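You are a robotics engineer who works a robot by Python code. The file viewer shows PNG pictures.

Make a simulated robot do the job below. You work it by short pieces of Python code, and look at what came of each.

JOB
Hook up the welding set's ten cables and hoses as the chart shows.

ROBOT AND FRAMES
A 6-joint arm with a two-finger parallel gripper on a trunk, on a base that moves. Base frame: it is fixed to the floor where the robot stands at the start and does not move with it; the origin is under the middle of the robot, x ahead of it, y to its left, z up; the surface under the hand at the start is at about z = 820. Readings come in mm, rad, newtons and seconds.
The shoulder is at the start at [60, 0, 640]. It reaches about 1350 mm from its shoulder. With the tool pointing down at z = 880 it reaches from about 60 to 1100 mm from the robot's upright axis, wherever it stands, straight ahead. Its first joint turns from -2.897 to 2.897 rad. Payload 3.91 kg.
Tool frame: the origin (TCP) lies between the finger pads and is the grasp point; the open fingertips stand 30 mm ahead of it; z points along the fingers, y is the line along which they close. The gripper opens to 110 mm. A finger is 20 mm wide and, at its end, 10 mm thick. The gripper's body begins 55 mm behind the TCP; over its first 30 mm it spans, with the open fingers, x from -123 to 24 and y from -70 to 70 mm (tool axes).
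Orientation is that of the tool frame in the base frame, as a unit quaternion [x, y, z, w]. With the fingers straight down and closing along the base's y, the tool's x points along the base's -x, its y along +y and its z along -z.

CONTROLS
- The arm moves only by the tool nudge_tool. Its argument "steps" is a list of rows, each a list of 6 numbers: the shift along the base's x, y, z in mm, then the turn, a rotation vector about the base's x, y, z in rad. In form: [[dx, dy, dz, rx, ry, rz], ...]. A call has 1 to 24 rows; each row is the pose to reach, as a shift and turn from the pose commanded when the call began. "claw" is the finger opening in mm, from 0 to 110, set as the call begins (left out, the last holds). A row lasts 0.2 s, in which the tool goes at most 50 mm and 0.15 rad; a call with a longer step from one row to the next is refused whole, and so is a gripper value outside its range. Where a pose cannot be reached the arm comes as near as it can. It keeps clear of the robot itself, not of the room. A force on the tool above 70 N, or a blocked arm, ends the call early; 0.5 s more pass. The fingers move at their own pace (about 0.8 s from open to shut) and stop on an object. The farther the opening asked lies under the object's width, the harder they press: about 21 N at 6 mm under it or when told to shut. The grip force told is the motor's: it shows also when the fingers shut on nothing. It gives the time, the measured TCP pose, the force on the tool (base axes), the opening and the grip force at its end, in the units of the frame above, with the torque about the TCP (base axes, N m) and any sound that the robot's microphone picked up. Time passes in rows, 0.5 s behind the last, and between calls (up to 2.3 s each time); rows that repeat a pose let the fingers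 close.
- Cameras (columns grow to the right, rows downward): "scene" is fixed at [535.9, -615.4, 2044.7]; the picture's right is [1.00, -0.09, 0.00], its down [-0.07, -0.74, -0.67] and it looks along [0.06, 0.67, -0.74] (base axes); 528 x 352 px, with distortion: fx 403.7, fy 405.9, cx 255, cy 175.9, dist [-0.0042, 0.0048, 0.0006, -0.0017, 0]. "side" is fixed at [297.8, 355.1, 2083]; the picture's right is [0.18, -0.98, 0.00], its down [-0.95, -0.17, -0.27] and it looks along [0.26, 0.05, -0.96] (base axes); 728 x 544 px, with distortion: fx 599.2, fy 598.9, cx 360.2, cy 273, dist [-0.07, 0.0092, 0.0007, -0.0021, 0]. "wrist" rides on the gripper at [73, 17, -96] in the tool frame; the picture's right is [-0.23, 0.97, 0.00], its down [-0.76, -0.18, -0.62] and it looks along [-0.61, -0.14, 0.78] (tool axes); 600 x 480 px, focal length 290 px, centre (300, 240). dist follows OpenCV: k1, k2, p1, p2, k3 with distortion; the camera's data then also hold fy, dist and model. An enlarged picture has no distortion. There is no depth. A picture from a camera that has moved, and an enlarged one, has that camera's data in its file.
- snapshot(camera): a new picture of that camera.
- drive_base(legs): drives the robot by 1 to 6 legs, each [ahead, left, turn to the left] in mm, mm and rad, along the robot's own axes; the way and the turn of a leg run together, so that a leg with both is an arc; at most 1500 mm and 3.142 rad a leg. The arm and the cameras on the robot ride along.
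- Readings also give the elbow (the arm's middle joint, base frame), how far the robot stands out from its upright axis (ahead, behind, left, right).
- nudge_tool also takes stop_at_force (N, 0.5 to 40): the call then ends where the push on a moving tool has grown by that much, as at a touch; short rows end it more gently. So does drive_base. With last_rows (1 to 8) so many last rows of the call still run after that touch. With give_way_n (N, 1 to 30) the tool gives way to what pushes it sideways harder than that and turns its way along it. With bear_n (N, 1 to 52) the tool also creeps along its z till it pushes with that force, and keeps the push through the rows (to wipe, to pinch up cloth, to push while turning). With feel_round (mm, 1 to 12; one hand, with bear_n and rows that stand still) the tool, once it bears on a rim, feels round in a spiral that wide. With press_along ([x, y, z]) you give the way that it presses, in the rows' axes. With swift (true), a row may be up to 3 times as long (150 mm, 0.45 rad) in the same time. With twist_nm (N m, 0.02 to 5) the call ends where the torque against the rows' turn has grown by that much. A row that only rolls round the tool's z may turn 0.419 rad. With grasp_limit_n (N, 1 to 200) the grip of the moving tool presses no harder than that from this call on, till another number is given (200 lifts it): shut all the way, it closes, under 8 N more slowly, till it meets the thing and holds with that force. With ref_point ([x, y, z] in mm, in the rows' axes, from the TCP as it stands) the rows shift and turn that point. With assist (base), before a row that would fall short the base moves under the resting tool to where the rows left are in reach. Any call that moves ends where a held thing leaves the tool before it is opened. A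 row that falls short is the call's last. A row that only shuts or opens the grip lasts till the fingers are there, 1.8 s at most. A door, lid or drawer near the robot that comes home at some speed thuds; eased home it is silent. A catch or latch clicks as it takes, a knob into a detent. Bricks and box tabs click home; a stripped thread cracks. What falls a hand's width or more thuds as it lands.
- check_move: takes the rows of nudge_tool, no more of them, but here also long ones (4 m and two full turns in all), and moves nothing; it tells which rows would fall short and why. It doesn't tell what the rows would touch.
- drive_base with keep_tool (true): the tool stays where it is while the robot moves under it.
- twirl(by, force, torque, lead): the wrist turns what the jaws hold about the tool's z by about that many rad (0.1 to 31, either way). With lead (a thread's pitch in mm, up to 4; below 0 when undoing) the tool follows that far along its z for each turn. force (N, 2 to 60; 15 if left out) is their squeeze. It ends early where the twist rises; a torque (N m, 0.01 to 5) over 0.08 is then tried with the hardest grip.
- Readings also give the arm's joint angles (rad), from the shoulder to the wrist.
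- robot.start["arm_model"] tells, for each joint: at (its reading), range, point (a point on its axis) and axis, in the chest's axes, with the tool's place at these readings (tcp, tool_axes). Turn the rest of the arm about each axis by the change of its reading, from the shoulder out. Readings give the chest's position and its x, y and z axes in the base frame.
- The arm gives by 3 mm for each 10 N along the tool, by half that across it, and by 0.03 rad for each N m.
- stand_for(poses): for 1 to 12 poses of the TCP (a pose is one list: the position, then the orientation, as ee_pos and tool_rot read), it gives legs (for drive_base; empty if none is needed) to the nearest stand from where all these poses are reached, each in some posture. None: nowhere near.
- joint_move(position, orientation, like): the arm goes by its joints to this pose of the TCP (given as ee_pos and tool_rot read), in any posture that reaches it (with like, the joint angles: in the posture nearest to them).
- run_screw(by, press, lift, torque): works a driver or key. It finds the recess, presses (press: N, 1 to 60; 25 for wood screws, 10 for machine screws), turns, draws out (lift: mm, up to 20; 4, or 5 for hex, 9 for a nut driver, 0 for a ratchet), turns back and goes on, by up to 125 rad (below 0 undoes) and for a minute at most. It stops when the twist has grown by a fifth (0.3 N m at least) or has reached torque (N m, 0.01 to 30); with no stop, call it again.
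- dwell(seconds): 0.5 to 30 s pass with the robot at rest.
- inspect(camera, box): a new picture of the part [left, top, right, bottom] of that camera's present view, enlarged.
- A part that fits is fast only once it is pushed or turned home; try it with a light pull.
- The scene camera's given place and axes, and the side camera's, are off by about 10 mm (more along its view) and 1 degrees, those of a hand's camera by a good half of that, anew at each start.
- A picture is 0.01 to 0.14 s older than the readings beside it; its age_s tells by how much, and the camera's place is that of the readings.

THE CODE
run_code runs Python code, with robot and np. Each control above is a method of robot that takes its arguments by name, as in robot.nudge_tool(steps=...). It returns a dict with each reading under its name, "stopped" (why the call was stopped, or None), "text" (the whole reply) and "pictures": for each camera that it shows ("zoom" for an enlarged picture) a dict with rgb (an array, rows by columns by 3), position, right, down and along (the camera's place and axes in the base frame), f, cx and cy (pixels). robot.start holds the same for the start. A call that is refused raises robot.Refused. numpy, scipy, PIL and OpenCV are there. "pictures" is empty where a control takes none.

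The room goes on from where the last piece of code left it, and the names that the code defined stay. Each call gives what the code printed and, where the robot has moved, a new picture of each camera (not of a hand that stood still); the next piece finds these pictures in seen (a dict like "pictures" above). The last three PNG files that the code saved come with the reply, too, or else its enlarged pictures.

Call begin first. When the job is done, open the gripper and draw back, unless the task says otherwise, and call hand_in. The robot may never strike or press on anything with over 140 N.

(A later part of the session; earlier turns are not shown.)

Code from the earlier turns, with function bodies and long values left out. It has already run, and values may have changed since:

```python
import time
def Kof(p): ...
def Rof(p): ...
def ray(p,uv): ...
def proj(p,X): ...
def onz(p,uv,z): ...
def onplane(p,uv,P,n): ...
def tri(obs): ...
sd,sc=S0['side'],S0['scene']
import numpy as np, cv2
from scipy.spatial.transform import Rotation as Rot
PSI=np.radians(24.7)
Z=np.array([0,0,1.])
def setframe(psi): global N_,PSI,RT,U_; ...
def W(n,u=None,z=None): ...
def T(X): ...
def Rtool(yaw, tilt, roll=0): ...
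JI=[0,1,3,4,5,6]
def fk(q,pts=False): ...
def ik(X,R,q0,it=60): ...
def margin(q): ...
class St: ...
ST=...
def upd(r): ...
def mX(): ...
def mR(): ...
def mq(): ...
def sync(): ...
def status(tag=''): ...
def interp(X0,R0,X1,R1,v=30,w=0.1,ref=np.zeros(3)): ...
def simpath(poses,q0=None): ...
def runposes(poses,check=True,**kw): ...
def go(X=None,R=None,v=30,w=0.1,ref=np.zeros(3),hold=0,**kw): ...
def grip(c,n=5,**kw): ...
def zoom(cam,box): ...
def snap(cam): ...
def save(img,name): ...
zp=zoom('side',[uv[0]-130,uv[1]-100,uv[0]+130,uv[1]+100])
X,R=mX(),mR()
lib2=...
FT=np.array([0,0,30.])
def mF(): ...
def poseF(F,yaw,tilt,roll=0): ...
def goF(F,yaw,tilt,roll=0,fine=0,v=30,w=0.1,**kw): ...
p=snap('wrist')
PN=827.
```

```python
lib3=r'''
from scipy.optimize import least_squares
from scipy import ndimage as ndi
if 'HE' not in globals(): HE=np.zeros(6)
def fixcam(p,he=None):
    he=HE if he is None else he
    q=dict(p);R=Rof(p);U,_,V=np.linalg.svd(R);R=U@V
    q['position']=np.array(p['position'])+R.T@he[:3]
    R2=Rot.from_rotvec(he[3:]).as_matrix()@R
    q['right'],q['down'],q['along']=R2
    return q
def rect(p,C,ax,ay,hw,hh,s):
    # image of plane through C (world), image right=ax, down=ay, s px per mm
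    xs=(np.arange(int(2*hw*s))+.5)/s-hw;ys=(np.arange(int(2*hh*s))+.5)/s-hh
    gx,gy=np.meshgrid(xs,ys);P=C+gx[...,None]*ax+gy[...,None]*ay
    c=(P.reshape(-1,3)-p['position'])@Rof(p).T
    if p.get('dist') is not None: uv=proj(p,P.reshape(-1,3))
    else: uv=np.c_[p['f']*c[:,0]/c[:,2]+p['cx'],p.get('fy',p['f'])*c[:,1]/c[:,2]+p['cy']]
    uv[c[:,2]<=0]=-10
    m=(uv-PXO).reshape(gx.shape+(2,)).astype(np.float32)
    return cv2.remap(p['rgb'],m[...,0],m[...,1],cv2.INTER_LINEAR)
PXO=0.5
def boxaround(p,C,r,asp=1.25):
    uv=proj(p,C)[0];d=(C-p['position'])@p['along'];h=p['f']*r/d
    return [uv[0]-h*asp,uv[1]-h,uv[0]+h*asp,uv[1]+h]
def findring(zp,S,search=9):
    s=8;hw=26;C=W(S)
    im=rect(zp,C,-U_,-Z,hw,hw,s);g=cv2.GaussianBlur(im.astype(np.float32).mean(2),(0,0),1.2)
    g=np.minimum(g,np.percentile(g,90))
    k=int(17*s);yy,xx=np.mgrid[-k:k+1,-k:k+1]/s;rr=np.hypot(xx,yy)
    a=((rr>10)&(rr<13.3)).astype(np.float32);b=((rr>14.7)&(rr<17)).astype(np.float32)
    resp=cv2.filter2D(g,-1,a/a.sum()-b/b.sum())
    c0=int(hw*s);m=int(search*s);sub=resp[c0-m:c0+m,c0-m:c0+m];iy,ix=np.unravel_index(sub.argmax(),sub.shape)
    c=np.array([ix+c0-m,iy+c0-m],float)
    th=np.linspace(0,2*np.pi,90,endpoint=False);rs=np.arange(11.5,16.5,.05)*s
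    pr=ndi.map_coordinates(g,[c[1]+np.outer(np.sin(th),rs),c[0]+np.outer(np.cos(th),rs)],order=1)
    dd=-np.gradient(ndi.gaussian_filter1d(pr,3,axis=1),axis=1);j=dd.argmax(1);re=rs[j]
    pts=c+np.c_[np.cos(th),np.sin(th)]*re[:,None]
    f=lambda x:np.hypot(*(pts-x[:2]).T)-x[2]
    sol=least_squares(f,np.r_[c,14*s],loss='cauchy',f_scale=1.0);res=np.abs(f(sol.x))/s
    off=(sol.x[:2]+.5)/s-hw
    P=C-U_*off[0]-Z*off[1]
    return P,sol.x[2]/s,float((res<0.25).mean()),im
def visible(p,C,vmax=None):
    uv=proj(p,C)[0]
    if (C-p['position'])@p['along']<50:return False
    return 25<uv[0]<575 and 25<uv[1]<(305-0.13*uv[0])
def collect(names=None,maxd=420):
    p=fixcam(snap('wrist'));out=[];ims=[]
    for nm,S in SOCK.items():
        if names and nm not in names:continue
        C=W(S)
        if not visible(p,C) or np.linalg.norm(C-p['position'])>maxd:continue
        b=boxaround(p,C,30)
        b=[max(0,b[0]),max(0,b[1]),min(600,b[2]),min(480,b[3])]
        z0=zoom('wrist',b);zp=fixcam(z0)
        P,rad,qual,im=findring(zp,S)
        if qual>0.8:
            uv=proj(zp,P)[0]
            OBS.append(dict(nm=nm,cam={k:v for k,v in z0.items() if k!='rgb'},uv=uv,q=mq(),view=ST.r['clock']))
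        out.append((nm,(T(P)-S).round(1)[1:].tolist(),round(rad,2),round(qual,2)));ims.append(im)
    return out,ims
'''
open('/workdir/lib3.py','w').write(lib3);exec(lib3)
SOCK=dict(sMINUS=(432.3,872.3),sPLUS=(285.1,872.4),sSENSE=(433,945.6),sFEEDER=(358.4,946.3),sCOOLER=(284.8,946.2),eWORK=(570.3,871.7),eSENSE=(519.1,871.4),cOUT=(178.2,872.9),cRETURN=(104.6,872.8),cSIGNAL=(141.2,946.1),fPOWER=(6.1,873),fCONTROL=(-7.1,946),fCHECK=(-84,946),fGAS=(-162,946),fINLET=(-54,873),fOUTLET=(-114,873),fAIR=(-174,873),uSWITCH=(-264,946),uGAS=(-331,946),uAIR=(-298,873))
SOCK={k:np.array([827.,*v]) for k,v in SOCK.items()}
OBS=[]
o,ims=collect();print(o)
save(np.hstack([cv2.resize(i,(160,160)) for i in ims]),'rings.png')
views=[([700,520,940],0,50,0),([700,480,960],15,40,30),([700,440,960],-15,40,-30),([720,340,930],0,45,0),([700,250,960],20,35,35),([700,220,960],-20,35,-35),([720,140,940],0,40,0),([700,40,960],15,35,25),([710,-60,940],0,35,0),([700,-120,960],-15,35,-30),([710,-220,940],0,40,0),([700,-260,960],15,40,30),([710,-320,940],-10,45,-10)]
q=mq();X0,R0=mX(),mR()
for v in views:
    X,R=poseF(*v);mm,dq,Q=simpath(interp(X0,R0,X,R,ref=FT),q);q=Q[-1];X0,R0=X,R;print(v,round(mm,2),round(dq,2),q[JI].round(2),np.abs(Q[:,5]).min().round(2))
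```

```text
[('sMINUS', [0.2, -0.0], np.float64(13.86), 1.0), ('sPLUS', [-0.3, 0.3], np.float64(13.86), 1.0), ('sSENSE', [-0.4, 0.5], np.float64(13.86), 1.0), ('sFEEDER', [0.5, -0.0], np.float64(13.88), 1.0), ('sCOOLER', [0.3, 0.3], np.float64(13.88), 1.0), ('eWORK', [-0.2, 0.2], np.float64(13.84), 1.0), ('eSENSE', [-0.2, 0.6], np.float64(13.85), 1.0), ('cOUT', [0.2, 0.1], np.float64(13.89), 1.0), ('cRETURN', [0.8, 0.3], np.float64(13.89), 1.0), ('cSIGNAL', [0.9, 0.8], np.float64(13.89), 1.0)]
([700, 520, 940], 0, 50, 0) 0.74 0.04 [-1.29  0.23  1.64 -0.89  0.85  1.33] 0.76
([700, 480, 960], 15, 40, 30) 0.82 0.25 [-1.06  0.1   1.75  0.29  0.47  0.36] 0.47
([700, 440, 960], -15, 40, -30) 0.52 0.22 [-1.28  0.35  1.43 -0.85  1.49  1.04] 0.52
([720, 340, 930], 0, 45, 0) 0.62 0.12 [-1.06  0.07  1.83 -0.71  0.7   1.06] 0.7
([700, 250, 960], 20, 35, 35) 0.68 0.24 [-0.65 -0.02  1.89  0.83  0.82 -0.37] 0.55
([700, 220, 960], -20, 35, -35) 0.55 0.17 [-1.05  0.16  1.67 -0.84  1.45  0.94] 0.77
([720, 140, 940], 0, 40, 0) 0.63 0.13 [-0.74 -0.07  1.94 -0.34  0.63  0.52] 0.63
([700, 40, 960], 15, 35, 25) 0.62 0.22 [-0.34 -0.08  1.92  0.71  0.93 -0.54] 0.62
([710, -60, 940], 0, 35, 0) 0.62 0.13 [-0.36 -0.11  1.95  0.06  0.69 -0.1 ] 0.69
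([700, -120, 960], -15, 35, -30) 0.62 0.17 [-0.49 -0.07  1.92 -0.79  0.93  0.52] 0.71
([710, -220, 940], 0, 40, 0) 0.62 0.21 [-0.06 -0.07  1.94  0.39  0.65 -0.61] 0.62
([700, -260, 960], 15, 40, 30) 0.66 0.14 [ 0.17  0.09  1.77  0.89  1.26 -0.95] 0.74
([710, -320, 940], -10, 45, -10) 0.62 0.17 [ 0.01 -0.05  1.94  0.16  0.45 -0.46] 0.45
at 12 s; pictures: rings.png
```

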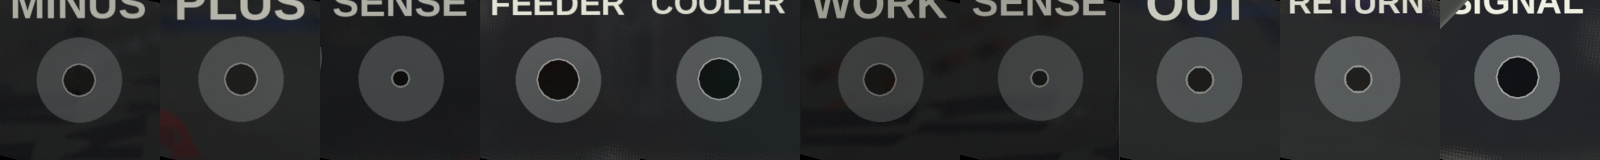

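```python
lib4=r'''
TZ=820.
def handpts(gap):
    P=[];
    for s in(-1,1):
        for x in(-10,10):
            P+=[(x,s*gap/2,30),(x,s*(gap/2+10),30),(x,s*(gap/2+16),-5)]
    nf=len(P)
    for s in(-1,1):
        for x in(-24,24): P+=[(x,s*70,-55),(x,s*70,-100)]
        P+=[(-120,s*38,-46),(-123,s*38,-105),(-85,s*38,-45),(-90,s*12,-148)]
        for x,z in((82,-96),(95,-113),(73,-129),(76,-136)):P+=[(x,17+s*15,z)]
        for a in np.arange(8)*np.pi/4: P+=[(62*np.cos(a+.4*(s>0)),62*np.sin(a+.4*(s>0)),-205+s*45)]
    return np.array(P,float),nf
def clear(X,R,gap=None):
    gap=ST.r['finger_gap'] if gap is None else gap
    P,nf=handpts(gap);Q=T(X+P@R.T)
    dn=np.where((Q[:,1]<640)&(Q[:,1]>-420),PN-Q[:,0],999)
    dz=np.where(Q[:,0]>370,Q[:,2]-TZ,999)
    return dz[:nf].min(),dz[nf:].min(),dn[:nf].min(),dn[nf:].min()
_runposes0=globals().get('_runposes0',runposes)
def runposes(poses,check=True,cl=(-0.5,10,3,2),**kw):
    if check:
        c=np.array([clear(X,R,kw.get('claw')) for X,R in poses]).min(0)
        if (c<np.array(cl)).any(): raise RuntimeError('clearance %s'%c.round(1))
    return _runposes0(poses,check=check,**kw)
'''
open('/workdir/lib4.py','w').write(lib4);exec(lib4)
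for v in views:
    print(v,np.round(clear(*poseF(*v))))
t0=time.time()
for v in views:
    r=goF(*v,cl=(40,50,30,30));
    robot.dwell(seconds=0.5)
    status()
    if r['stopped']:break
    o,ims=collect();print([(a,b,float(c),d) for a,b,c,d in o])
print(time.time()-t0,len(OBS))
```

```text
([700, 520, 940], 0, 50, 0) [112. 138. 121. 108.]
([700, 480, 960], 15, 40, 30) [102. 148. 104.  59.]
([700, 440, 960], -15, 40, -30) [102. 148. 104.  59.]
([720, 340, 930], 0, 45, 0) [103. 141. 100.  76.]
([700, 250, 960], 20, 35, 35) [ 98. 146. 100.  39.]
([700, 220, 960], -20, 35, -35) [ 98. 146. 100.  39.]
([720, 140, 940], 0, 40, 0) [114. 164.  99.  64.]
([700, 40, 960], 15, 35, 25) [107. 161. 103.  51.]
([710, -60, 940], 0, 35, 0) [114. 176. 109.  62.]
([700, -120, 960], -15, 35, -30) [103. 153. 104.  49.]
([710, -220, 940], 0, 40, 0) [114. 164. 109.  74.]
([700, -260, 960], 15, 40, 30) [102. 148. 104.  59.]
([710, -320, 940], -10, 45, -10) [102. 145.  99.  76.]
 t 14.1 T [677.1 518.7 959.7] err [ 0.1 -1.3  0.4] [0.2  0.18 0.1 ] F [ 1.1  0.6 -0.7] M [-0.02 -0.04 -0.02] gap 109.9 0.1 q [-1.29  0.22  1.64 -0.89  0.84  1.33] 
[('sMINUS', [3.5, 0.7], 13.79, 1.0), ('sPLUS', [3.6, 0.9], 13.81, 1.0), ('sSENSE', [3.0, 0.8], 13.79, 1.0), ('sFEEDER', [-5.2, -0.1], 14.57, 0.22), ('sCOOLER', [4.3, 0.5], 13.82, 1.0), ('eWORK', [2.3, 1.1], 13.76, 1.0), ('eSENSE', [2.7, 1.5], 13.78, 1.0)]
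 t 16.6 T [684.9 462.5 979.6] err [ 0.6 -1.4 -0.3] [ 0.08  0.07 -0.19] F [ 1.3 -0.2  1. ] M [ 0.01 -0.02  0.  ] gap 109.9 0.1 q [-1.06  0.1   1.75  0.29  0.46  0.36] 
[('sMINUS', [3.8, 0.8], 13.75, 0.59), ('eWORK', [2.0, 1.5], 13.7, 1.0), ('eSENSE', [2.7, 1.7], 13.7, 1.0)]
 t 20.0 T [683.6 455.5 980.6] err [-0.8 -0.6  0.7] [0.08 0.02 0.27] F [ 0.  -0.1  0.2] M [ 0.03  0.01 -0.01] gap 109.9 0.1 q [-1.28  0.34  1.44 -0.85  1.49  1.04] 
[('sMINUS', [2.2, -0.2], 13.84, 1.0), ('sPLUS', [1.8, -0.5], 13.88, 1.0), ('sSENSE', [1.6, 0.1], 13.82, 1.0), ('sFEEDER', [2.5, -0.6], 13.83, 1.0), ('sCOOLER', [2.4, -0.5], 13.86, 1.0), ('eWORK', [1.3, 0.5], 13.8, 0.93), ('eSENSE', [1.6, 0.8], 13.82, 0.83)]
 t 22.5 T [699.7 340.8 950.9] err [ 0.9  0.8 -0.3] [-0.23  0.05 -0.3 ] F [ 0.4 -0.6  0. ] M [-0.    0.02 -0.01] gap 109.9 0.0 q [-1.07  0.06  1.83 -0.72  0.7   1.07] 
[('sMINUS', [-0.6, -0.2], 13.76, 1.0), ('sPLUS', [0.0, -0.5], 13.78, 1.0), ('sSENSE', [-1.1, -0.4], 13.9, 0.52), ('sFEEDER', [0.1, -1.0], 13.76, 1.0), ('sCOOLER', [0.3, -0.9], 13.79, 1.0), ('eSENSE', [-1.7, 0.6], 13.73, 1.0), ('cOUT', [1.0, -1.0], 13.82, 1.0), ('cRETURN', [2.0, -1.0], 13.83, 1.0), ('cSIGNAL', [1.9, -0.7], 13.81, 0.63)]
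 t 25.2 T [689.5 230.6 980.2] err [ 0.9 -0.3  0.1] [ 0.17 -0.05  0.13] F [-0.3 -0.1  0.7] M [ 0.03 -0.   -0.03] gap 109.9 0.0 q [-0.65 -0.03  1.89  0.83  0.82 -0.38] 
[('sMINUS', [-0.1, 0.4], 13.79, 1.0), ('sPLUS', [0.3, -0.1], 13.83, 1.0), ('sSENSE', [-0.7, 0.5], 13.78, 0.82), ('sFEEDER', [0.5, -0.3], 13.81, 1.0), ('sCOOLER', [0.5, -0.3], 13.83, 1.0), ('cOUT', [8.7, 7.6], 13.44, 0.22)]
 t 29.1 T [686.5 239.  980.3] err [-2.2 -0.1  0.2] [-0.12  0.08 -0.01] F [-0.1  0.6  0. ] M [0.03 0.04 0.02] gap 109.9 0.2 q [-1.05  0.16  1.68 -0.84  1.46  0.94] 
[('sPLUS', [-2.8, -1.4], 13.88, 0.59), ('cOUT', [-2.6, -2.2], 13.94, 1.0), ('cRETURN', [-2.2, -2.1], 13.97, 1.0), ('cSIGNAL', [-1.9, -1.3], 13.93, 1.0), ('fPOWER', [-2.9, -2.6], 13.93, 1.0), ('fCONTROL', [-2.1, -1.3], 13.97, 1.0)]
 t 31.7 T [701.8 141.1 961.6] err [ 1.   1.1 -1.4] [-0.05  0.03  0.1 ] F [ 0.2 -0.3 -0.3] M [-0.03 -0.01 -0.02] gap 109.9 0.0 q [-0.74 -0.08  1.94 -0.35  0.63  0.52] 
[('sPLUS', [-3.3, -0.3], 13.84, 1.0), ('sCOOLER', [-2.9, -0.4], 13.81, 0.59), ('cOUT', [-2.5, -0.8], 13.84, 1.0), ('cRETURN', [-1.6, -0.5], 13.88, 1.0), ('cSIGNAL', [-1.7, -0.2], 13.85, 1.0), ('fPOWER', [-1.5, -0.7], 13.81, 1.0), ('fCONTROL', [4.3, -2.6], 14.57, 0.2), ('fCHECK', [2.1, 0.2], 13.89, 1.0), ('fINLET', [0.5, -0.7], 13.89, 1.0), ('fOUTLET', [2.3, -0.7], 13.93, 1.0)]
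 t 34.0 T [685.4  25.2 984.1] err [-0.6 -0.3  1.8] [ 0.14 -0.24 -0.11] F [ 0.3  0.5 -0.5] M [ 0.02  0.   -0.01] gap 109.9 0.1 q [-0.34 -0.09  1.92  0.72  0.92 -0.54] 
[('sPLUS', [-2.8, -0.5], 13.89, 1.0), ('sCOOLER', [-2.4, -0.3], 13.9, 1.0), ('cOUT', [-2.3, -1.3], 13.91, 1.0), ('cRETURN', [-1.8, -1.4], 13.92, 1.0), ('cSIGNAL', [-1.9, -0.5], 13.93, 1.0), ('fPOWER', [-2.2, -1.9], 13.88, 1.0), ('fINLET', [-0.5, -1.7], 14.24, 0.48), ('fOUTLET', [0.9, -2.1], 14.03, 1.0)]
 t 37.0 T [692.6 -59.6 962.5] err [-0.2  0.4 -2.1] [ 0.08  0.22 -0.24] F [-0.3  0.9  0.5] M [-0.01  0.03 -0.01] gap 109.9 0.1 q [-0.37 -0.11  1.95  0.06  0.69 -0.09] 
[('cRETURN', [-3.0, -2.8], 14.0, 1.0), ('fPOWER', [-3.7, -3.2], 13.97, 1.0), ('fCONTROL', [-3.7, -1.7], 14.01, 1.0), ('fINLET', [-2.4, -3.3], 14.03, 1.0), ('fOUTLET', [-1.0, -3.5], 14.06, 1.0), ('fAIR', [0.1, -3.6], 14.03, 0.77), ('uAIR', [-1.4, -3.8], 14.04, 1.0)]
 t 39.2 T [ 686.6 -103.   981. ] err [ 0.   0.7 -0.3] [-0.11 -0.04  0.06] F [ 0.1 -0.   0.9] M [-0.01  0.03  0.03] gap 109.9 0.0 q [-0.49 -0.08  1.93 -0.79  0.94  0.52] 
[('fPOWER', [-6.3, -3.2], 14.0, 1.0), ('fGAS', [-0.9, -1.9], 14.06, 1.0), ('fINLET', [-5.1, -3.4], 14.06, 0.59), ('fOUTLET', [-3.9, -3.6], 14.13, 0.87), ('fAIR', [-2.9, -3.9], 14.1, 1.0), ('uSWITCH', [-3.8, -2.1], 14.1, 1.0), ('uGAS', [-6.9, -2.3], 14.12, 1.0), ('uAIR', [-5.1, -4.3], 14.13, 1.0)]
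 t 41.7 T [ 691.7 -221.3  964.7] err [ 1.  -1.3  1.7] [0.32 0.05 0.12] F [-0.3 -0.9  0.3] M [ 0.05 -0.02  0.01] gap 109.9 0.1 q [-0.06 -0.08  1.93  0.4   0.66 -0.61] 
[('fCHECK', [-2.3, -0.9], 14.33, 0.38), ('fGAS', [1.4, -1.1], 14.01, 1.0), ('fINLET', [-3.3, -2.6], 13.99, 1.0), ('fOUTLET', [-1.7, -2.6], 14.06, 1.0), ('fAIR', [-0.5, -2.7], 14.02, 1.0), ('uSWITCH', [-1.0, -1.0], 14.03, 1.0), ('uGAS', [-3.8, -1.1], 14.03, 0.71), ('uAIR', [-1.9, -2.8], 14.04, 1.0)]
 t 44.4 T [ 684.5 -275.1  979.7] err [ 0.1  1.  -0.2] [-0.09  0.1  -0.15] F [ 0.2 -0.2 -0.6] M [ 0.03  0.02 -0.02] gap 109.9 0.1 q [ 0.17  0.08  1.78  0.89  1.26 -0.95] 
[('fCONTROL', [-3.0, -0.8], 14.04, 1.0), ('fCHECK', [-0.8, -0.8], 14.05, 0.69), ('fGAS', [2.5, -0.7], 14.06, 1.0), ('fINLET', [-2.2, -2.6], 14.01, 1.0), ('fOUTLET', [-0.8, -2.5], 14.1, 1.0), ('fAIR', [0.3, -2.5], 14.05, 1.0), ('uSWITCH', [-0.3, -0.6], 14.08, 1.0), ('uAIR', [-1.4, -2.5], 14.06, 0.67)]
 t 47.2 T [ 689.9 -312.1  961. ] err [0.1 0.5 0.1] [-0.12  0.09  0.34] F [-0.5  0.1  0.3] M [ 0.03 -0.    0.01] gap 109.9 0.1 q [ 0.02 -0.05  1.95  0.17  0.46 -0.48] 
[('fAIR', [-0.7, -4.6], 14.16, 1.0), ('uSWITCH', [-2.1, -2.1], 14.17, 1.0), ('uGAS', [-5.5, -2.1], 14.18, 1.0), ('uAIR', [-3.4, -4.6], 14.19, 1.0)]
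137.9543740749359 86
at 48 s; pictures: scene, wrist, side, 163_zoom.png, 164_zoom.png, 165_zoom.png
```

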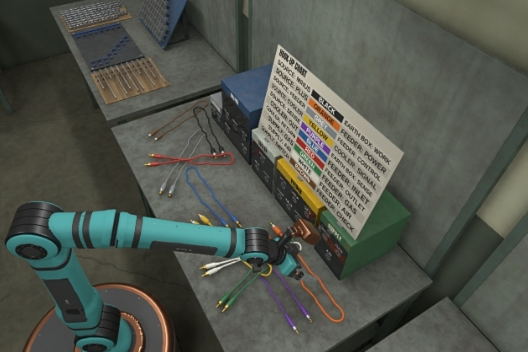

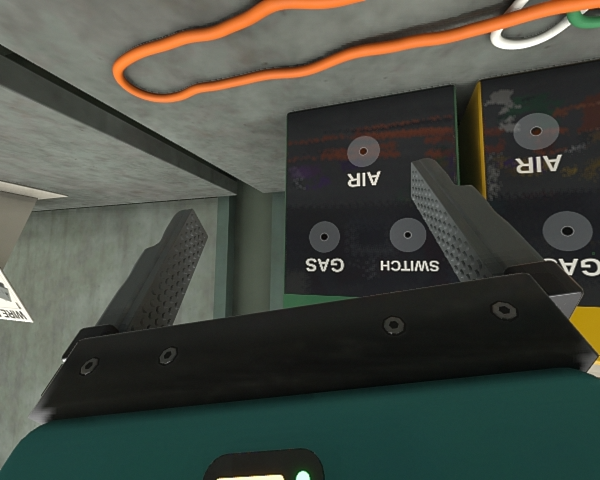

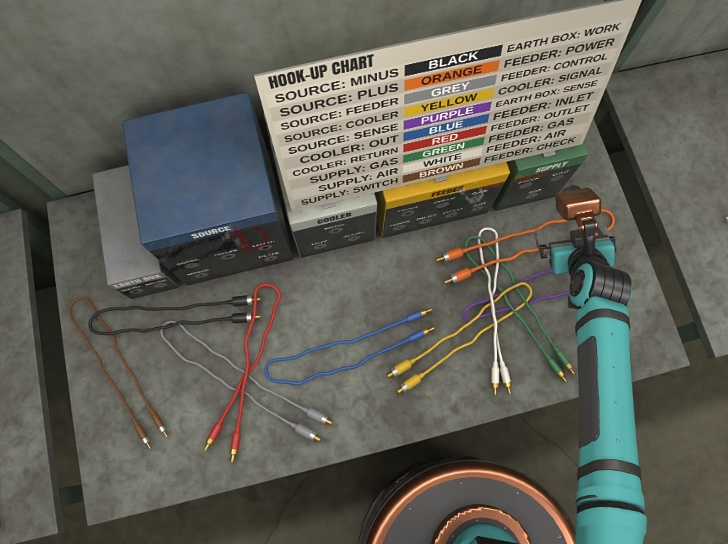

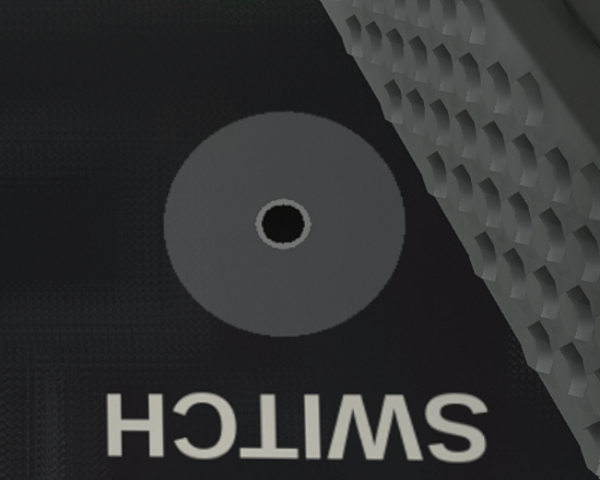

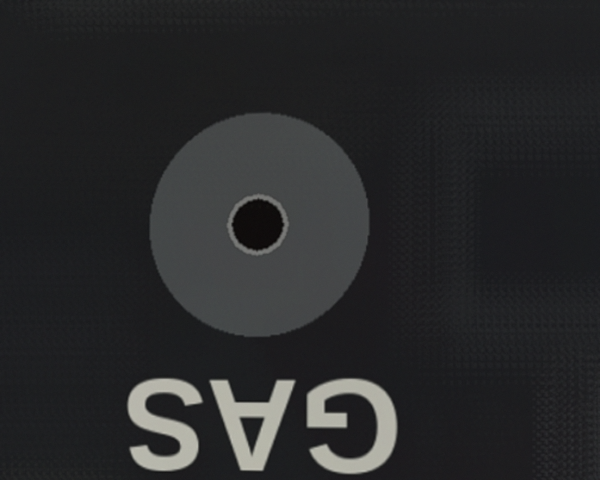

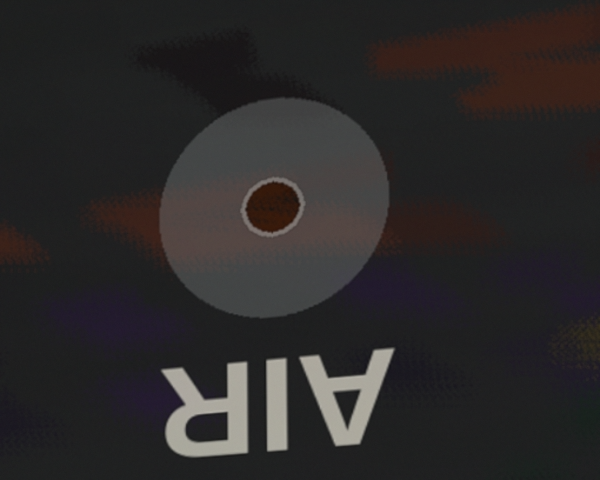

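```python
names=list(SOCK);vws=sorted({o['view'] for o in OBS})
def resid(x,perview=True,sp=0.4,sr=0.002):
    he=x[:6];S=x[6:6+3*len(names)].reshape(-1,3);D=x[6+3*len(names):].reshape(-1,6)
    out=[]
    for o in OBS:
        d=D[vws.index(o['view'])] if perview else 0
        p=fixcam(o['cam'],he+d);C=W(S[names.index(o['nm'])]);c=Rof(p)@(C-p['position'])
        out+=list((c[:2]/c[2]-(o['uv']-[p['cx'],p['cy']])/p['f'])*c[2]/0.08)
    out+=list(he[:3]/5)+list(he[3:]/0.01)+list((D/np.r_[[sp]*3,[sr]*3]).ravel())
    out+=list((S[:,0]-np.polyval(np.polyfit(S[:,1],S[:,0],1),S[:,1]))/0.5)
    return np.array(out)
x0=np.r_[np.zeros(6),np.array([SOCK[n] for n in names]).ravel(),np.zeros(6*len(vws))]
for pv in (False,True):
    sol=least_squares(resid,x0,args=(pv,),loss='soft_l1',x_scale=np.r_[[1]*3,[.003]*3,[1]*60,np.tile([1]*3+[.003]*3,len(vws))],max_nfev=30)
    rr=resid(sol.x,pv)[:2*len(OBS)]*0.08
    print('rms',rr.std(),np.abs(rr).max(),'HE',sol.x[:3],np.degrees(sol.x[3:6]))
    S=sol.x[6:66].reshape(-1,3)
    for n,s in zip(names,S):print(n,s.round(1),sum(o['nm']==n for o in OBS))
print(sol.x[66:].reshape(-1,6)*[1,1,1,57.3,57.3,57.3])
J=sol.jac;C=np.linalg.inv(J.T@J);print(np.sqrt(np.diag(C))[:12])
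```

```text
rms 0.3875772924421421 1.1689910284839002 HE [-0.106  0.116 -4.035] [ 0.038  0.262 -0.192]
sMINUS [828.1 433.2 871.1] 5
sPLUS [827.2 283.3 871. ] 7
sSENSE [828.4 433.1 945.9] 4
sFEEDER [827.7 358.3 945.8] 4
sCOOLER [827.3 283.4 945.9] 6
eWORK [829.7 573.3 870.7] 4
eSENSE [830.4 521.4 870.5] 5
cOUT [826.4 175.5 871. ] 5
cRETURN [825.7 101.8 871. ] 6
cSIGNAL [825.9 138.3 946. ] 4
fPOWER [825.1   1.8 870.8] 5
fCONTROL [825.2 -11.4 945.6] 3
fCHECK [824.3 -85.  946.2] 1
fGAS [ 823.3 -161.9  945.9] 3
fINLET [825.3 -57.  870.6] 4
fOUTLET [ 824.5 -116.3  870.6] 6
fAIR [ 822.3 -175.2  871.3] 4
uSWITCH [ 822.2 -266.2  945.6] 4
uGAS [ 822.2 -336.7  945. ] 2
uAIR [ 822.8 -301.   870. ] 4
rms 0.019458649124029115 0.05484302338673367 HE [ 0.404 -1.408 -6.052] [ 0.103  0.363 -0.136]
sMINUS [826.9 433.9 869.8] 5
sPLUS [825.5 283.9 869.9] 7
sSENSE [827.  433.9 944.8] 4
sFEEDER [826.2 358.9 944.8] 4
sCOOLER [825.6 283.9 944.9] 6
eWORK [828.  573.9 869.8] 4
eSENSE [827.6 521.9 869.8] 5
cOUT [824.6 176.  869.9] 5
cRETURN [824.1 102.  869.9] 6
cSIGNAL [824.4 139.  944.9] 4
fPOWER [823.2   2.1 869.9] 5
fCONTROL [823.2 -11.1 944.8] 3
fCHECK [822.5 -85.8 944.9] 1
fGAS [ 821.8 -161.   944.9] 3
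fINLET [822.8 -57.1 869.8] 4
fOUTLET [ 822.2 -116.   869.9] 6
fAIR [ 821.7 -175.   869.8] 4
uSWITCH [ 821.  -265.9  944.8] 4
uGAS [ 820.6 -336.1  944.8] 2
uAIR [ 820.7 -301.   869.8] 4
[[ 0.849 -0.052  0.454 -0.002 -0.002 -0.063]
 [ 0.15  -0.254  0.01   0.029 -0.069 -0.03 ]
 [-0.039  0.167 -0.189  0.022 -0.012  0.018]
 [-0.049 -0.043  0.51  -0.026  0.001 -0.008]
 [ 0.142  0.19  -0.678  0.018 -0.079  0.06 ]
 [-0.177  0.131 -0.314 -0.003  0.043  0.011]
 [-0.104 -0.019  0.052 -0.024 -0.006 -0.067]
 [-0.052 -0.156 -0.44  -0.099  0.032 -0.012]
 [ 0.02  -0.133  0.292 -0.049 -0.001  0.044]
 [-0.18   0.086  0.314  0.049  0.007  0.06 ]
 [ 0.265  0.072 -0.328  0.029 -0.029  0.045]
 [-0.543  0.059 -0.568 -0.044  0.009  0.043]
 [ 0.057 -0.433  0.193 -0.021  0.03  -0.077]
 [-0.043  0.263  0.394  0.193  0.088 -0.04 ]]
[0.503 1.016 1.03  0.001 0.001 0.001 1.274 0.452 0.83  1.242 0.421 0.789]
at 48 s; pictures: none, as the robot has not moved
```

```python
HE=sol.x[:6].copy();SW={n:W(s) for n,s in zip(names,S)}
k=np.polyfit(S[:,1],S[:,0],1);setframe(PSI-np.arctan(k[0]))
SOCK={n:T(v) for n,v in SW.items()};PN=float(np.mean([s[0] for s in SOCK.values()]));TZ=819.8
print(np.degrees(PSI),PN)
for n in SOCK: SOCK[n][0]=PN;print(n,SOCK[n].round(1))
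# nominal camera in tool frame, averaged
p=snap('wrist');pf=fixcam(p)
print(mR().T@(p['position']-mX()),mR().T@(pf['position']-mX()))
ims=[]
for s,b in((1,[395,145,495,225]),(-1,[140,195,240,275])):
    z=fixcam(zoom('wrist',b));im=z['rgb'].copy()
    g=ST.r['finger_gap']/2
    pts=[(10,s*g,0),(10,s*g,30),(-10,s*g,30),(-10,s*g,0),(-10,s*g,30),(-10,s*(g+10),30),(10,s*(g+10),30),(10,s*g,30)]
    uv=proj(z,mX()+np.array(pts)@mR().T)
    cv2.polylines(im,[np.round(uv-.5).astype(np.int32)],False,(255,0,0),1);ims.append(im)
save(np.hstack(ims),'fing.png')
```

```text
24.221558843225132 823.2095529154991
sMINUS [823.2 440.8 869.8]
sPLUS [823.2 290.8 869.9]
sSENSE [823.2 440.8 944.8]
sFEEDER [823.2 365.8 944.8]
sCOOLER [823.2 290.8 944.9]
eWORK [823.2 580.8 869.8]
eSENSE [823.2 528.8 869.8]
cOUT [823.2 182.8 869.9]
cRETURN [823.2 108.9 869.9]
cSIGNAL [823.2 145.8 944.9]
fPOWER [823.2   8.9 869.9]
fCONTROL [823.2  -4.2 944.8]
fCHECK [823.2 -79.  944.9]
fGAS [ 823.2 -154.2  944.9]
fINLET [823.2 -50.2 869.8]
fOUTLET [ 823.2 -109.1  869.9]
fAIR [ 823.2 -168.1  869.8]
uSWITCH [ 823.2 -259.1  944.8]
uGAS [ 823.2 -329.2  944.8]
uAIR [ 823.2 -294.1  869.8]
[ 74.635  16.738 -95.475] [ 79.29   18.229 -99.332]
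at 48 s; pictures: fing.png
```

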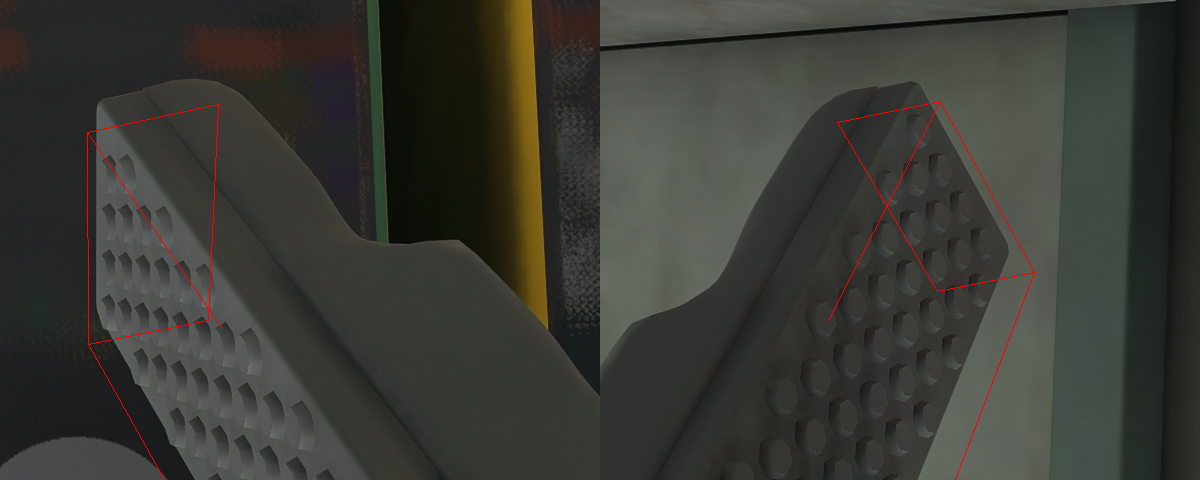

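```python
CAMT=np.array([73,17,-96.])
def rd(r,tag):
    p=r['pictures'].get('wrist') or snap('wrist')
    print(tag,r['clock'],r['ee_pos'],r['tool_rot'],p['position'],p['along'],(Rot.from_quat(r['tool_rot']).as_matrix().T@(p['position']-r['ee_pos'])).round(2),r['joint angles'])
rd(upd(robot.dwell(seconds=0.5)),'dwell')
rd(upd(robot.dwell(seconds=0.5)),'dwell')
for d in ([0,0,0],[0,0,1],[0,0,1],[0,0,1],[0,0,-3],[0,0,10],[0,0,-10],[0,0,0]):
    r=upd(robot.nudge_tool(steps=[d+[0,0,0]]*2));rd(r,str(d))
    z=fixcam(zoom('wrist',boxaround(fixcam(snap('wrist')),W(SOCK['uGAS']),30)));print('    ring',T(findring(z,SOCK['uGAS'])[0])-SOCK['uGAS'])
rd(upd(robot.dwell(seconds=0.5)),'dwell')
print(r['text'])
save(np.zeros((8,8,3)),'x.png')
```

```text
dwell 48.2 [757.2, 4.5, 961.0] [-0.154, 0.908, -0.032, 0.388] [636.1  -8.1 972.7] [ 0.99   0.101 -0.099] [ 74.59  16.81 -95.47] [0.016, -0.054, 0.0, 1.948, 0.171, 0.456, -0.475]
dwell 48.7 [757.2, 4.5, 961.0] [-0.154, 0.908, -0.032, 0.388] [636.1  -8.1 972.7] [ 0.99   0.101 -0.099] [ 74.59  16.81 -95.47] [0.016, -0.054, 0.0, 1.948, 0.171, 0.456, -0.475]
[0, 0, 0] 49.2 [757.2, 4.5, 961.0] [-0.154, 0.908, -0.032, 0.388] [636.1  -8.1 972.7] [ 0.99   0.101 -0.099] [ 74.59  16.81 -95.47] [0.016, -0.054, 0.0, 1.948, 0.171, 0.456, -0.475]
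    ring [ 0.     0.577 -1.08 ]
[0, 0, 1] 50.0 [756.2, 4.4, 961.2] [-0.154, 0.908, -0.032, 0.388] [637.1  -7.9 974.6] [ 0.99   0.1   -0.098] [ 72.02  16.29 -95.21] [0.016, -0.054, 0.0, 1.946, 0.169, 0.457, -0.475]
    ring [ 0.     0.363 -0.164]
[0, 0, 1] 50.5 [756.6, 3.9, 962.2] [-0.154, 0.908, -0.032, 0.388] [636.   -7.4 974.9] [ 0.99   0.1   -0.101] [ 73.17  17.74 -95.73] [0.016, -0.056, 0.0, 1.944, 0.169, 0.459, -0.473]
    ring [ 0.     0.777 -1.33 ]
[0, 0, 1] 51.2 [758.2, 4.0, 963.5] [-0.154, 0.908, -0.032, 0.388] [638.3  -7.7 977.1] [ 0.99   0.1   -0.098] [ 72.21  17.02 -95.88] [0.016, -0.054, 0.0, 1.941, 0.168, 0.461, -0.471]
    ring [0.    0.257 0.617]
[0, 0, -3] 51.8 [758.6, 4.4, 961.6] [-0.154, 0.908, -0.032, 0.388] [638.1  -7.8 974.5] [ 0.99  0.1  -0.1 ] [ 73.24  16.83 -95.85] [0.016, -0.054, 0.0, 1.946, 0.169, 0.457, -0.473]
    ring [ 0.     0.054 -0.028]
[0, 0, 10] 52.4 [756.8, 4.5, 969.7] [-0.154, 0.908, -0.032, 0.388] [638.   -6.5 982.4] [ 0.99   0.099 -0.1  ] [ 71.91  17.57 -94.42] [0.016, -0.058, 0.0, 1.93, 0.164, 0.475, -0.466]
    ring [ 0.     1.12  -1.356]
[0, 0, -10] 53.0 [757.2, 4.9, 960.7] [-0.154, 0.908, -0.032, 0.388] [637.7  -7.7 974.4] [ 0.99   0.1   -0.098] [ 72.16  16.05 -95.72] [0.016, -0.054, 0.0, 1.944, 0.169, 0.457, -0.473]
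    ring [ 0.    -0.068 -0.332]
[0, 0, 0] 53.4 [757.2, 4.9, 960.6] [-0.154, 0.908, -0.032, 0.388] [637.6  -7.8 974.3] [ 0.99   0.1   -0.098] [ 72.25  15.98 -95.8 ] [0.016, -0.054, 0.0, 1.944, 0.169, 0.457, -0.473]
    ring [ 0.    -0.16  -0.245]
dwell 53.9 [757.2, 4.9, 960.6] [-0.154, 0.908, -0.032, 0.388] [637.6  -7.8 974.3] [ 0.99   0.1   -0.098] [ 72.25  15.98 -95.8 ] [0.016, -0.054, 0.0, 1.944, 0.169, 0.457, -0.473]
clock: 53.4
ee_pos: [757.2, 4.9, 960.6]
tool_rot: [-0.154, 0.908, -0.032, 0.388]
wrist_force: [0.0, 0.0, 0.2]
mean force: [-0.1, 0.1, -0.13]
moment: [-0.02, 0.0, 0.02]
finger_gap: 109.9
gripper_force: 0.1
joint angles: [0.016, -0.054, 0.0, 1.944, 0.169, 0.457, -0.473]
elbow: [75.3, 0.7, 1232.3]
joints allow a turn about the tool's z of: [3.491, -2.443]
robot x, y, heading: [0.7, 0.3, -0.004]
stands out: [816.0, 305.0, 305.0, 305.0]
chest position: [62.3, -0.0, 638.5]
chest axes: [[1.0, 0.0, -0.0028], [0.0, 1.0, 0.0], [0.0028, 0.0, 1.0]]
at 54 s; pictures: scene, wrist, side, x.png
```

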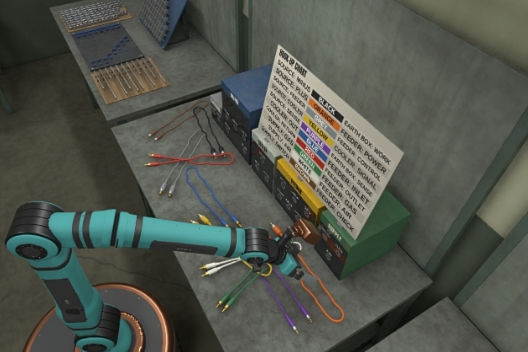

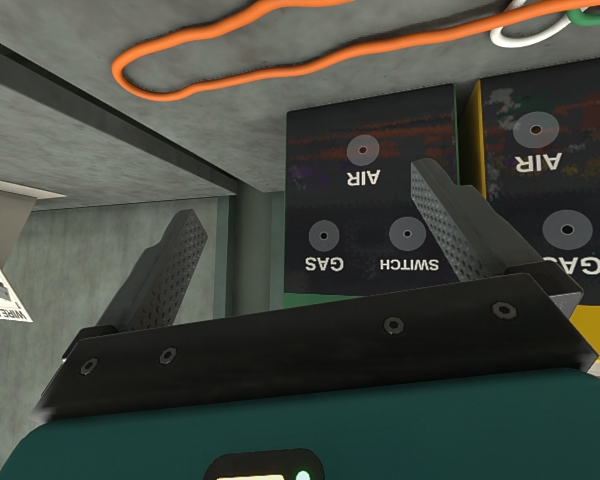

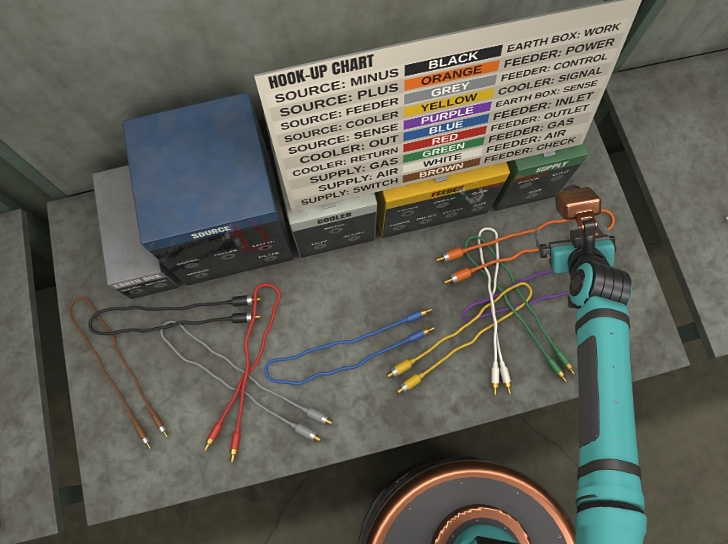

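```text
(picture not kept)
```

```python
# camera orientation in the tool frame (nominal)
p=snap('wrist');RCT0=Rof(p)@mR();print(RCT0)
ax=-CAMT/np.linalg.norm(CAMT);rt=np.cross(ax,[0,0,1.]);
print('if aimed at TCP',ax, )
zs={}
for s,b in((1,[400,150,450,190]),(-1,[170,200,220,240])):
    zs[s]=zoom('wrist',b)
zs2={}
for s,b in((1,[400,180,450,220]),(-1,[170,220,220,260])):
    zs2[s]=zoom('wrist',b)
f=lambda z:np.clip(z['rgb'].astype(float)*2,0,255)
save(np.vstack([np.hstack([f(zs[1]),f(zs[-1])]),np.hstack([f(zs2[1]),f(zs2[-1])])]),'fing.png')
```

```text
[[-0.226  0.974 -0.001]
 [-0.762 -0.178 -0.623]
 [-0.607 -0.14   0.782]]
if aimed at TCP [-0.599 -0.14   0.788]
at 54 s; pictures: fing.png
```

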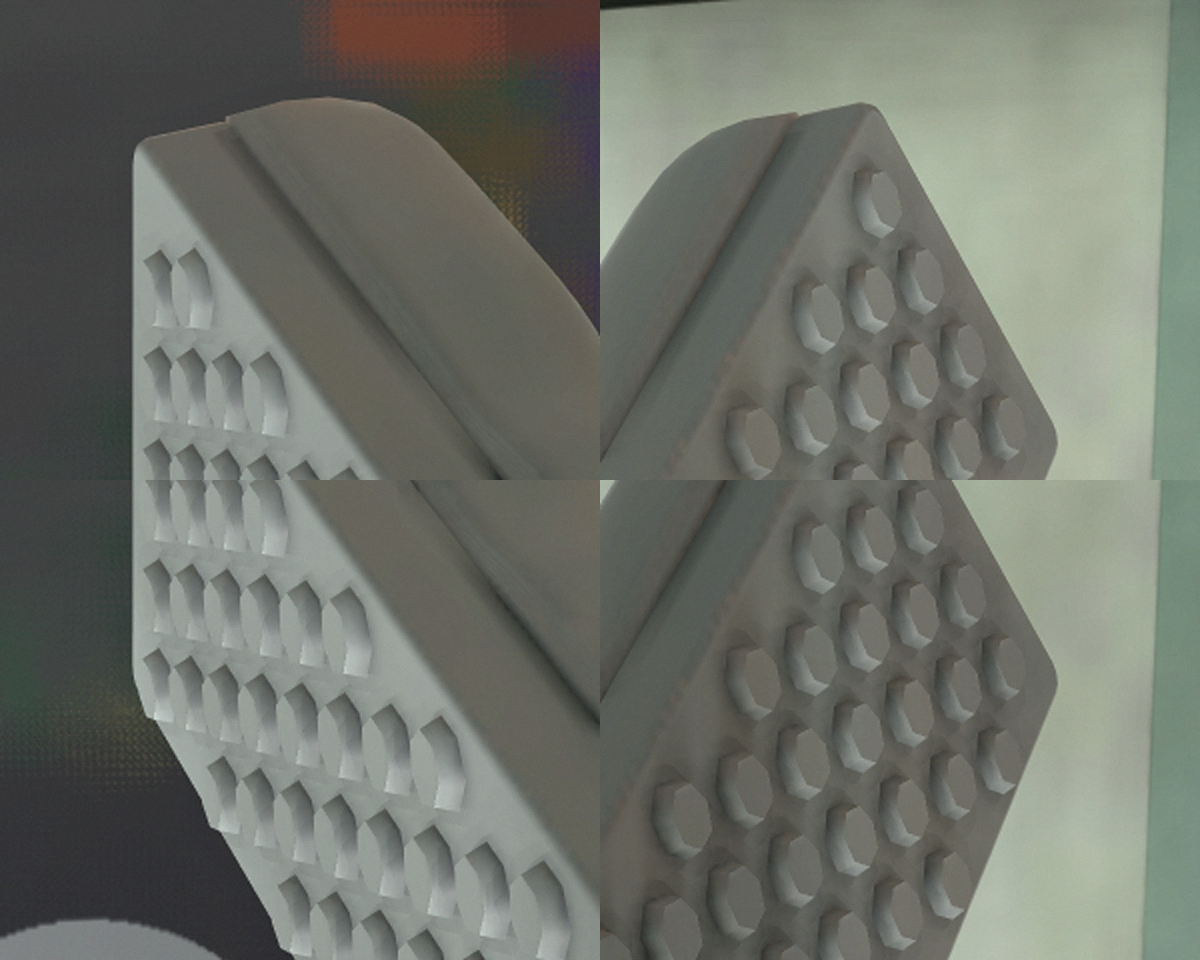

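```python
def nrm(z,uv): return (np.array(uv,float)+.5-[z['cx'],z['cy']])/z['f']
FO=[(110,1,1,nrm(zs[1],(133,142))),(110,1,-1,nrm(zs2[1],(133,205))),(110,-1,1,nrm(zs[-1],(272,98))),(110,-1,-1,nrm(zs2[-1],(462,198)))]
print(FO)
sync();r=grip(30,6);status()
zc=zoom('wrist',[255,165,355,245])
save(cv2.resize(np.clip(zc['rgb'].astype(float)*2,0,255),None,fx=2,fy=2,interpolation=cv2.INTER_CUBIC),'fing.png')
```

```text
[(110, 1, 1, array([ 0.384, -0.27 ])), (110, 1, -1, array([ 0.384, -0.148])), (110, -1, 1, array([-0.37, -0.11])), (110, -1, -1, array([-0.316, -0.012]))]
 t 55.9 T [ 692.5 -305.6  961.7] err [-0.1  0.6  1.1] [ 0.13  0.1  -0.23] F [ 0.7  0.4 -0.5] M [-0.   -0.01  0.01] gap 30.2 0.1 q [ 0.01 -0.05  1.94  0.15  0.46 -0.45]
at 56 s; pictures: scene, wrist, side, fing.png
```

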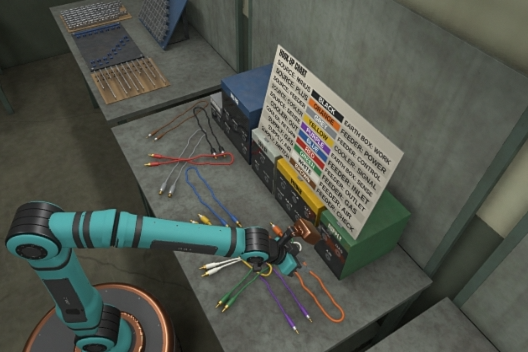

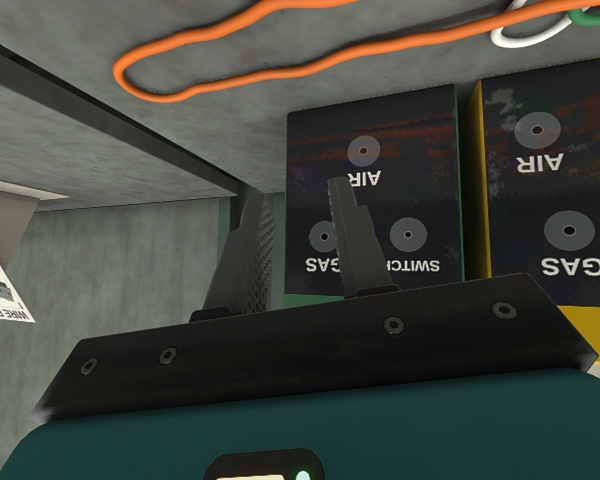

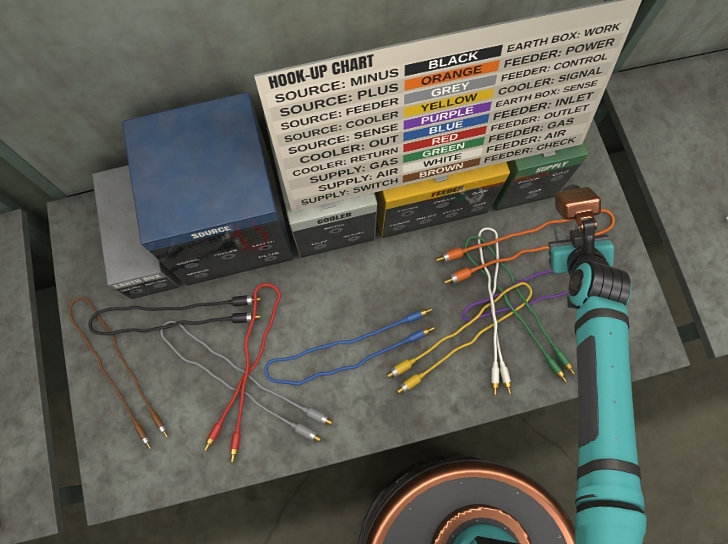

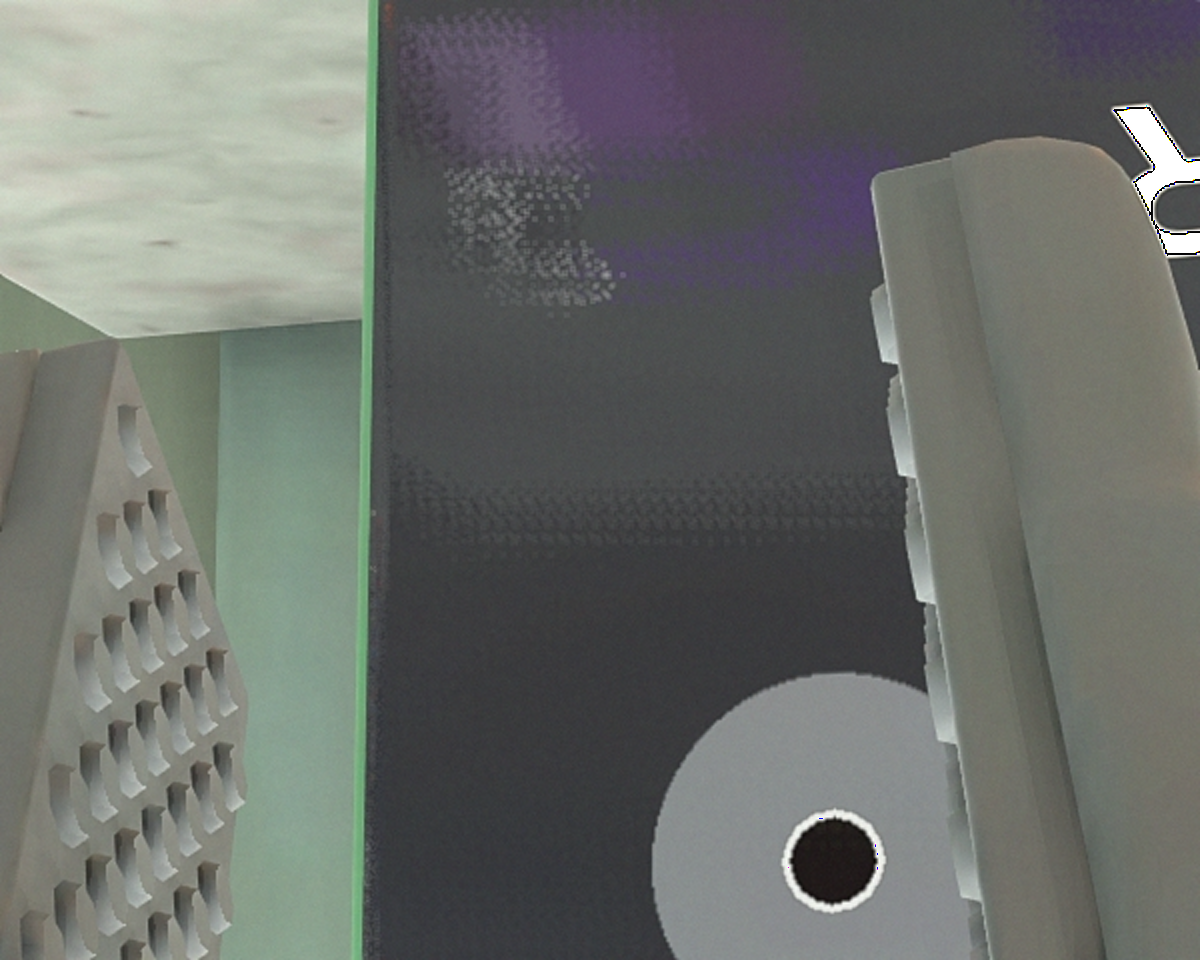

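```python
FO=FO[:4]+[(30.1,1,1,nrm(zc,(870/2-.25,176/2-.25))),(30.1,-1,1,nrm(zc,(118/2-.25,336/2-.25))),(30.1,-1,-1,nrm(zc,(248/2-.25,696/2-.25)))]
U_0,_,V_0=np.linalg.svd(np.array([[-0.226,0.974,0.0],[-0.762,-0.177,-0.623],[-0.607,-0.141,0.782]]));RCT0=U_0@V_0
def fres(he,ct,b,w):
    p=fixcam(dict(position=ct,right=RCT0[0],down=RCT0[1],along=RCT0[2]),he);o=[]
    for g,s,sx,n in FO:
        c=Rof(p)@(np.array([sx*w,s*(g/2+b),30])-p['position']);o+=list((c[:2]/c[2]-n)*c[2])
    return np.array(o)
s1=least_squares(lambda x:np.r_[fres(np.r_[x[:3],HE[3:]],CAMT,x[3],x[4])/.1],np.r_[HE[:3],.8,10]);print(s1.x,s1.fun*.1)
def res2(x):
    y=x[:-5];e=x[-5:]
    return np.r_[resid(y,True,0.6,0.001),fres(y[:6],CAMT+e[:3],e[3],e[4])/0.15,e[:3]/0.35]
x0=np.r_[HE,np.array([SOCK[n] for n in names]).ravel(),np.zeros(6*len(vws)),0,0,0,.8,10]
sol=least_squares(res2,x0,x_scale=np.r_[[1]*3,[.003]*3,[1]*60,np.tile([1]*3+[.003]*3,len(vws)),[1]*5],max_nfev=20)
print(sol.x[:3],np.degrees(sol.x[3:6]),sol.x[-5:],fres(sol.x[:6],CAMT+sol.x[-5:-2],*sol.x[-2:]))
S=sol.x[6:66].reshape(-1,3);print((S-np.array([SOCK[n] for n in names]))[[0,5,10,18]])
D=sol.x[66:-5].reshape(-1,6);print(D.std(0),sol.cost)
```

```text
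[ 0.737 -0.724 -5.684  1.095  9.725] [-0.01   0.009 -0.028 -0.094  0.059  0.031 -0.083 -0.031  0.015 -0.034  0.03  -0.049  0.017  0.168]
[ 0.677 -0.788 -5.501] [ 0.093  0.361 -0.136] [-0.031  0.051 -0.096  1.065  9.717] [ 0.002  0.007 -0.017 -0.095  0.046  0.036 -0.097 -0.024 -0.003 -0.029  0.047 -0.05   0.033  0.168]
[[ 0.633  0.006  0.497]
 [ 0.577 -0.068  0.505]
 [ 0.517  0.11   0.501]
 [ 0.693  0.3    0.393]]
[0.326 0.361 0.46  0.    0.    0.001] 21.661020112249883
at 56 s; pictures: none, as the robot has not moved
```

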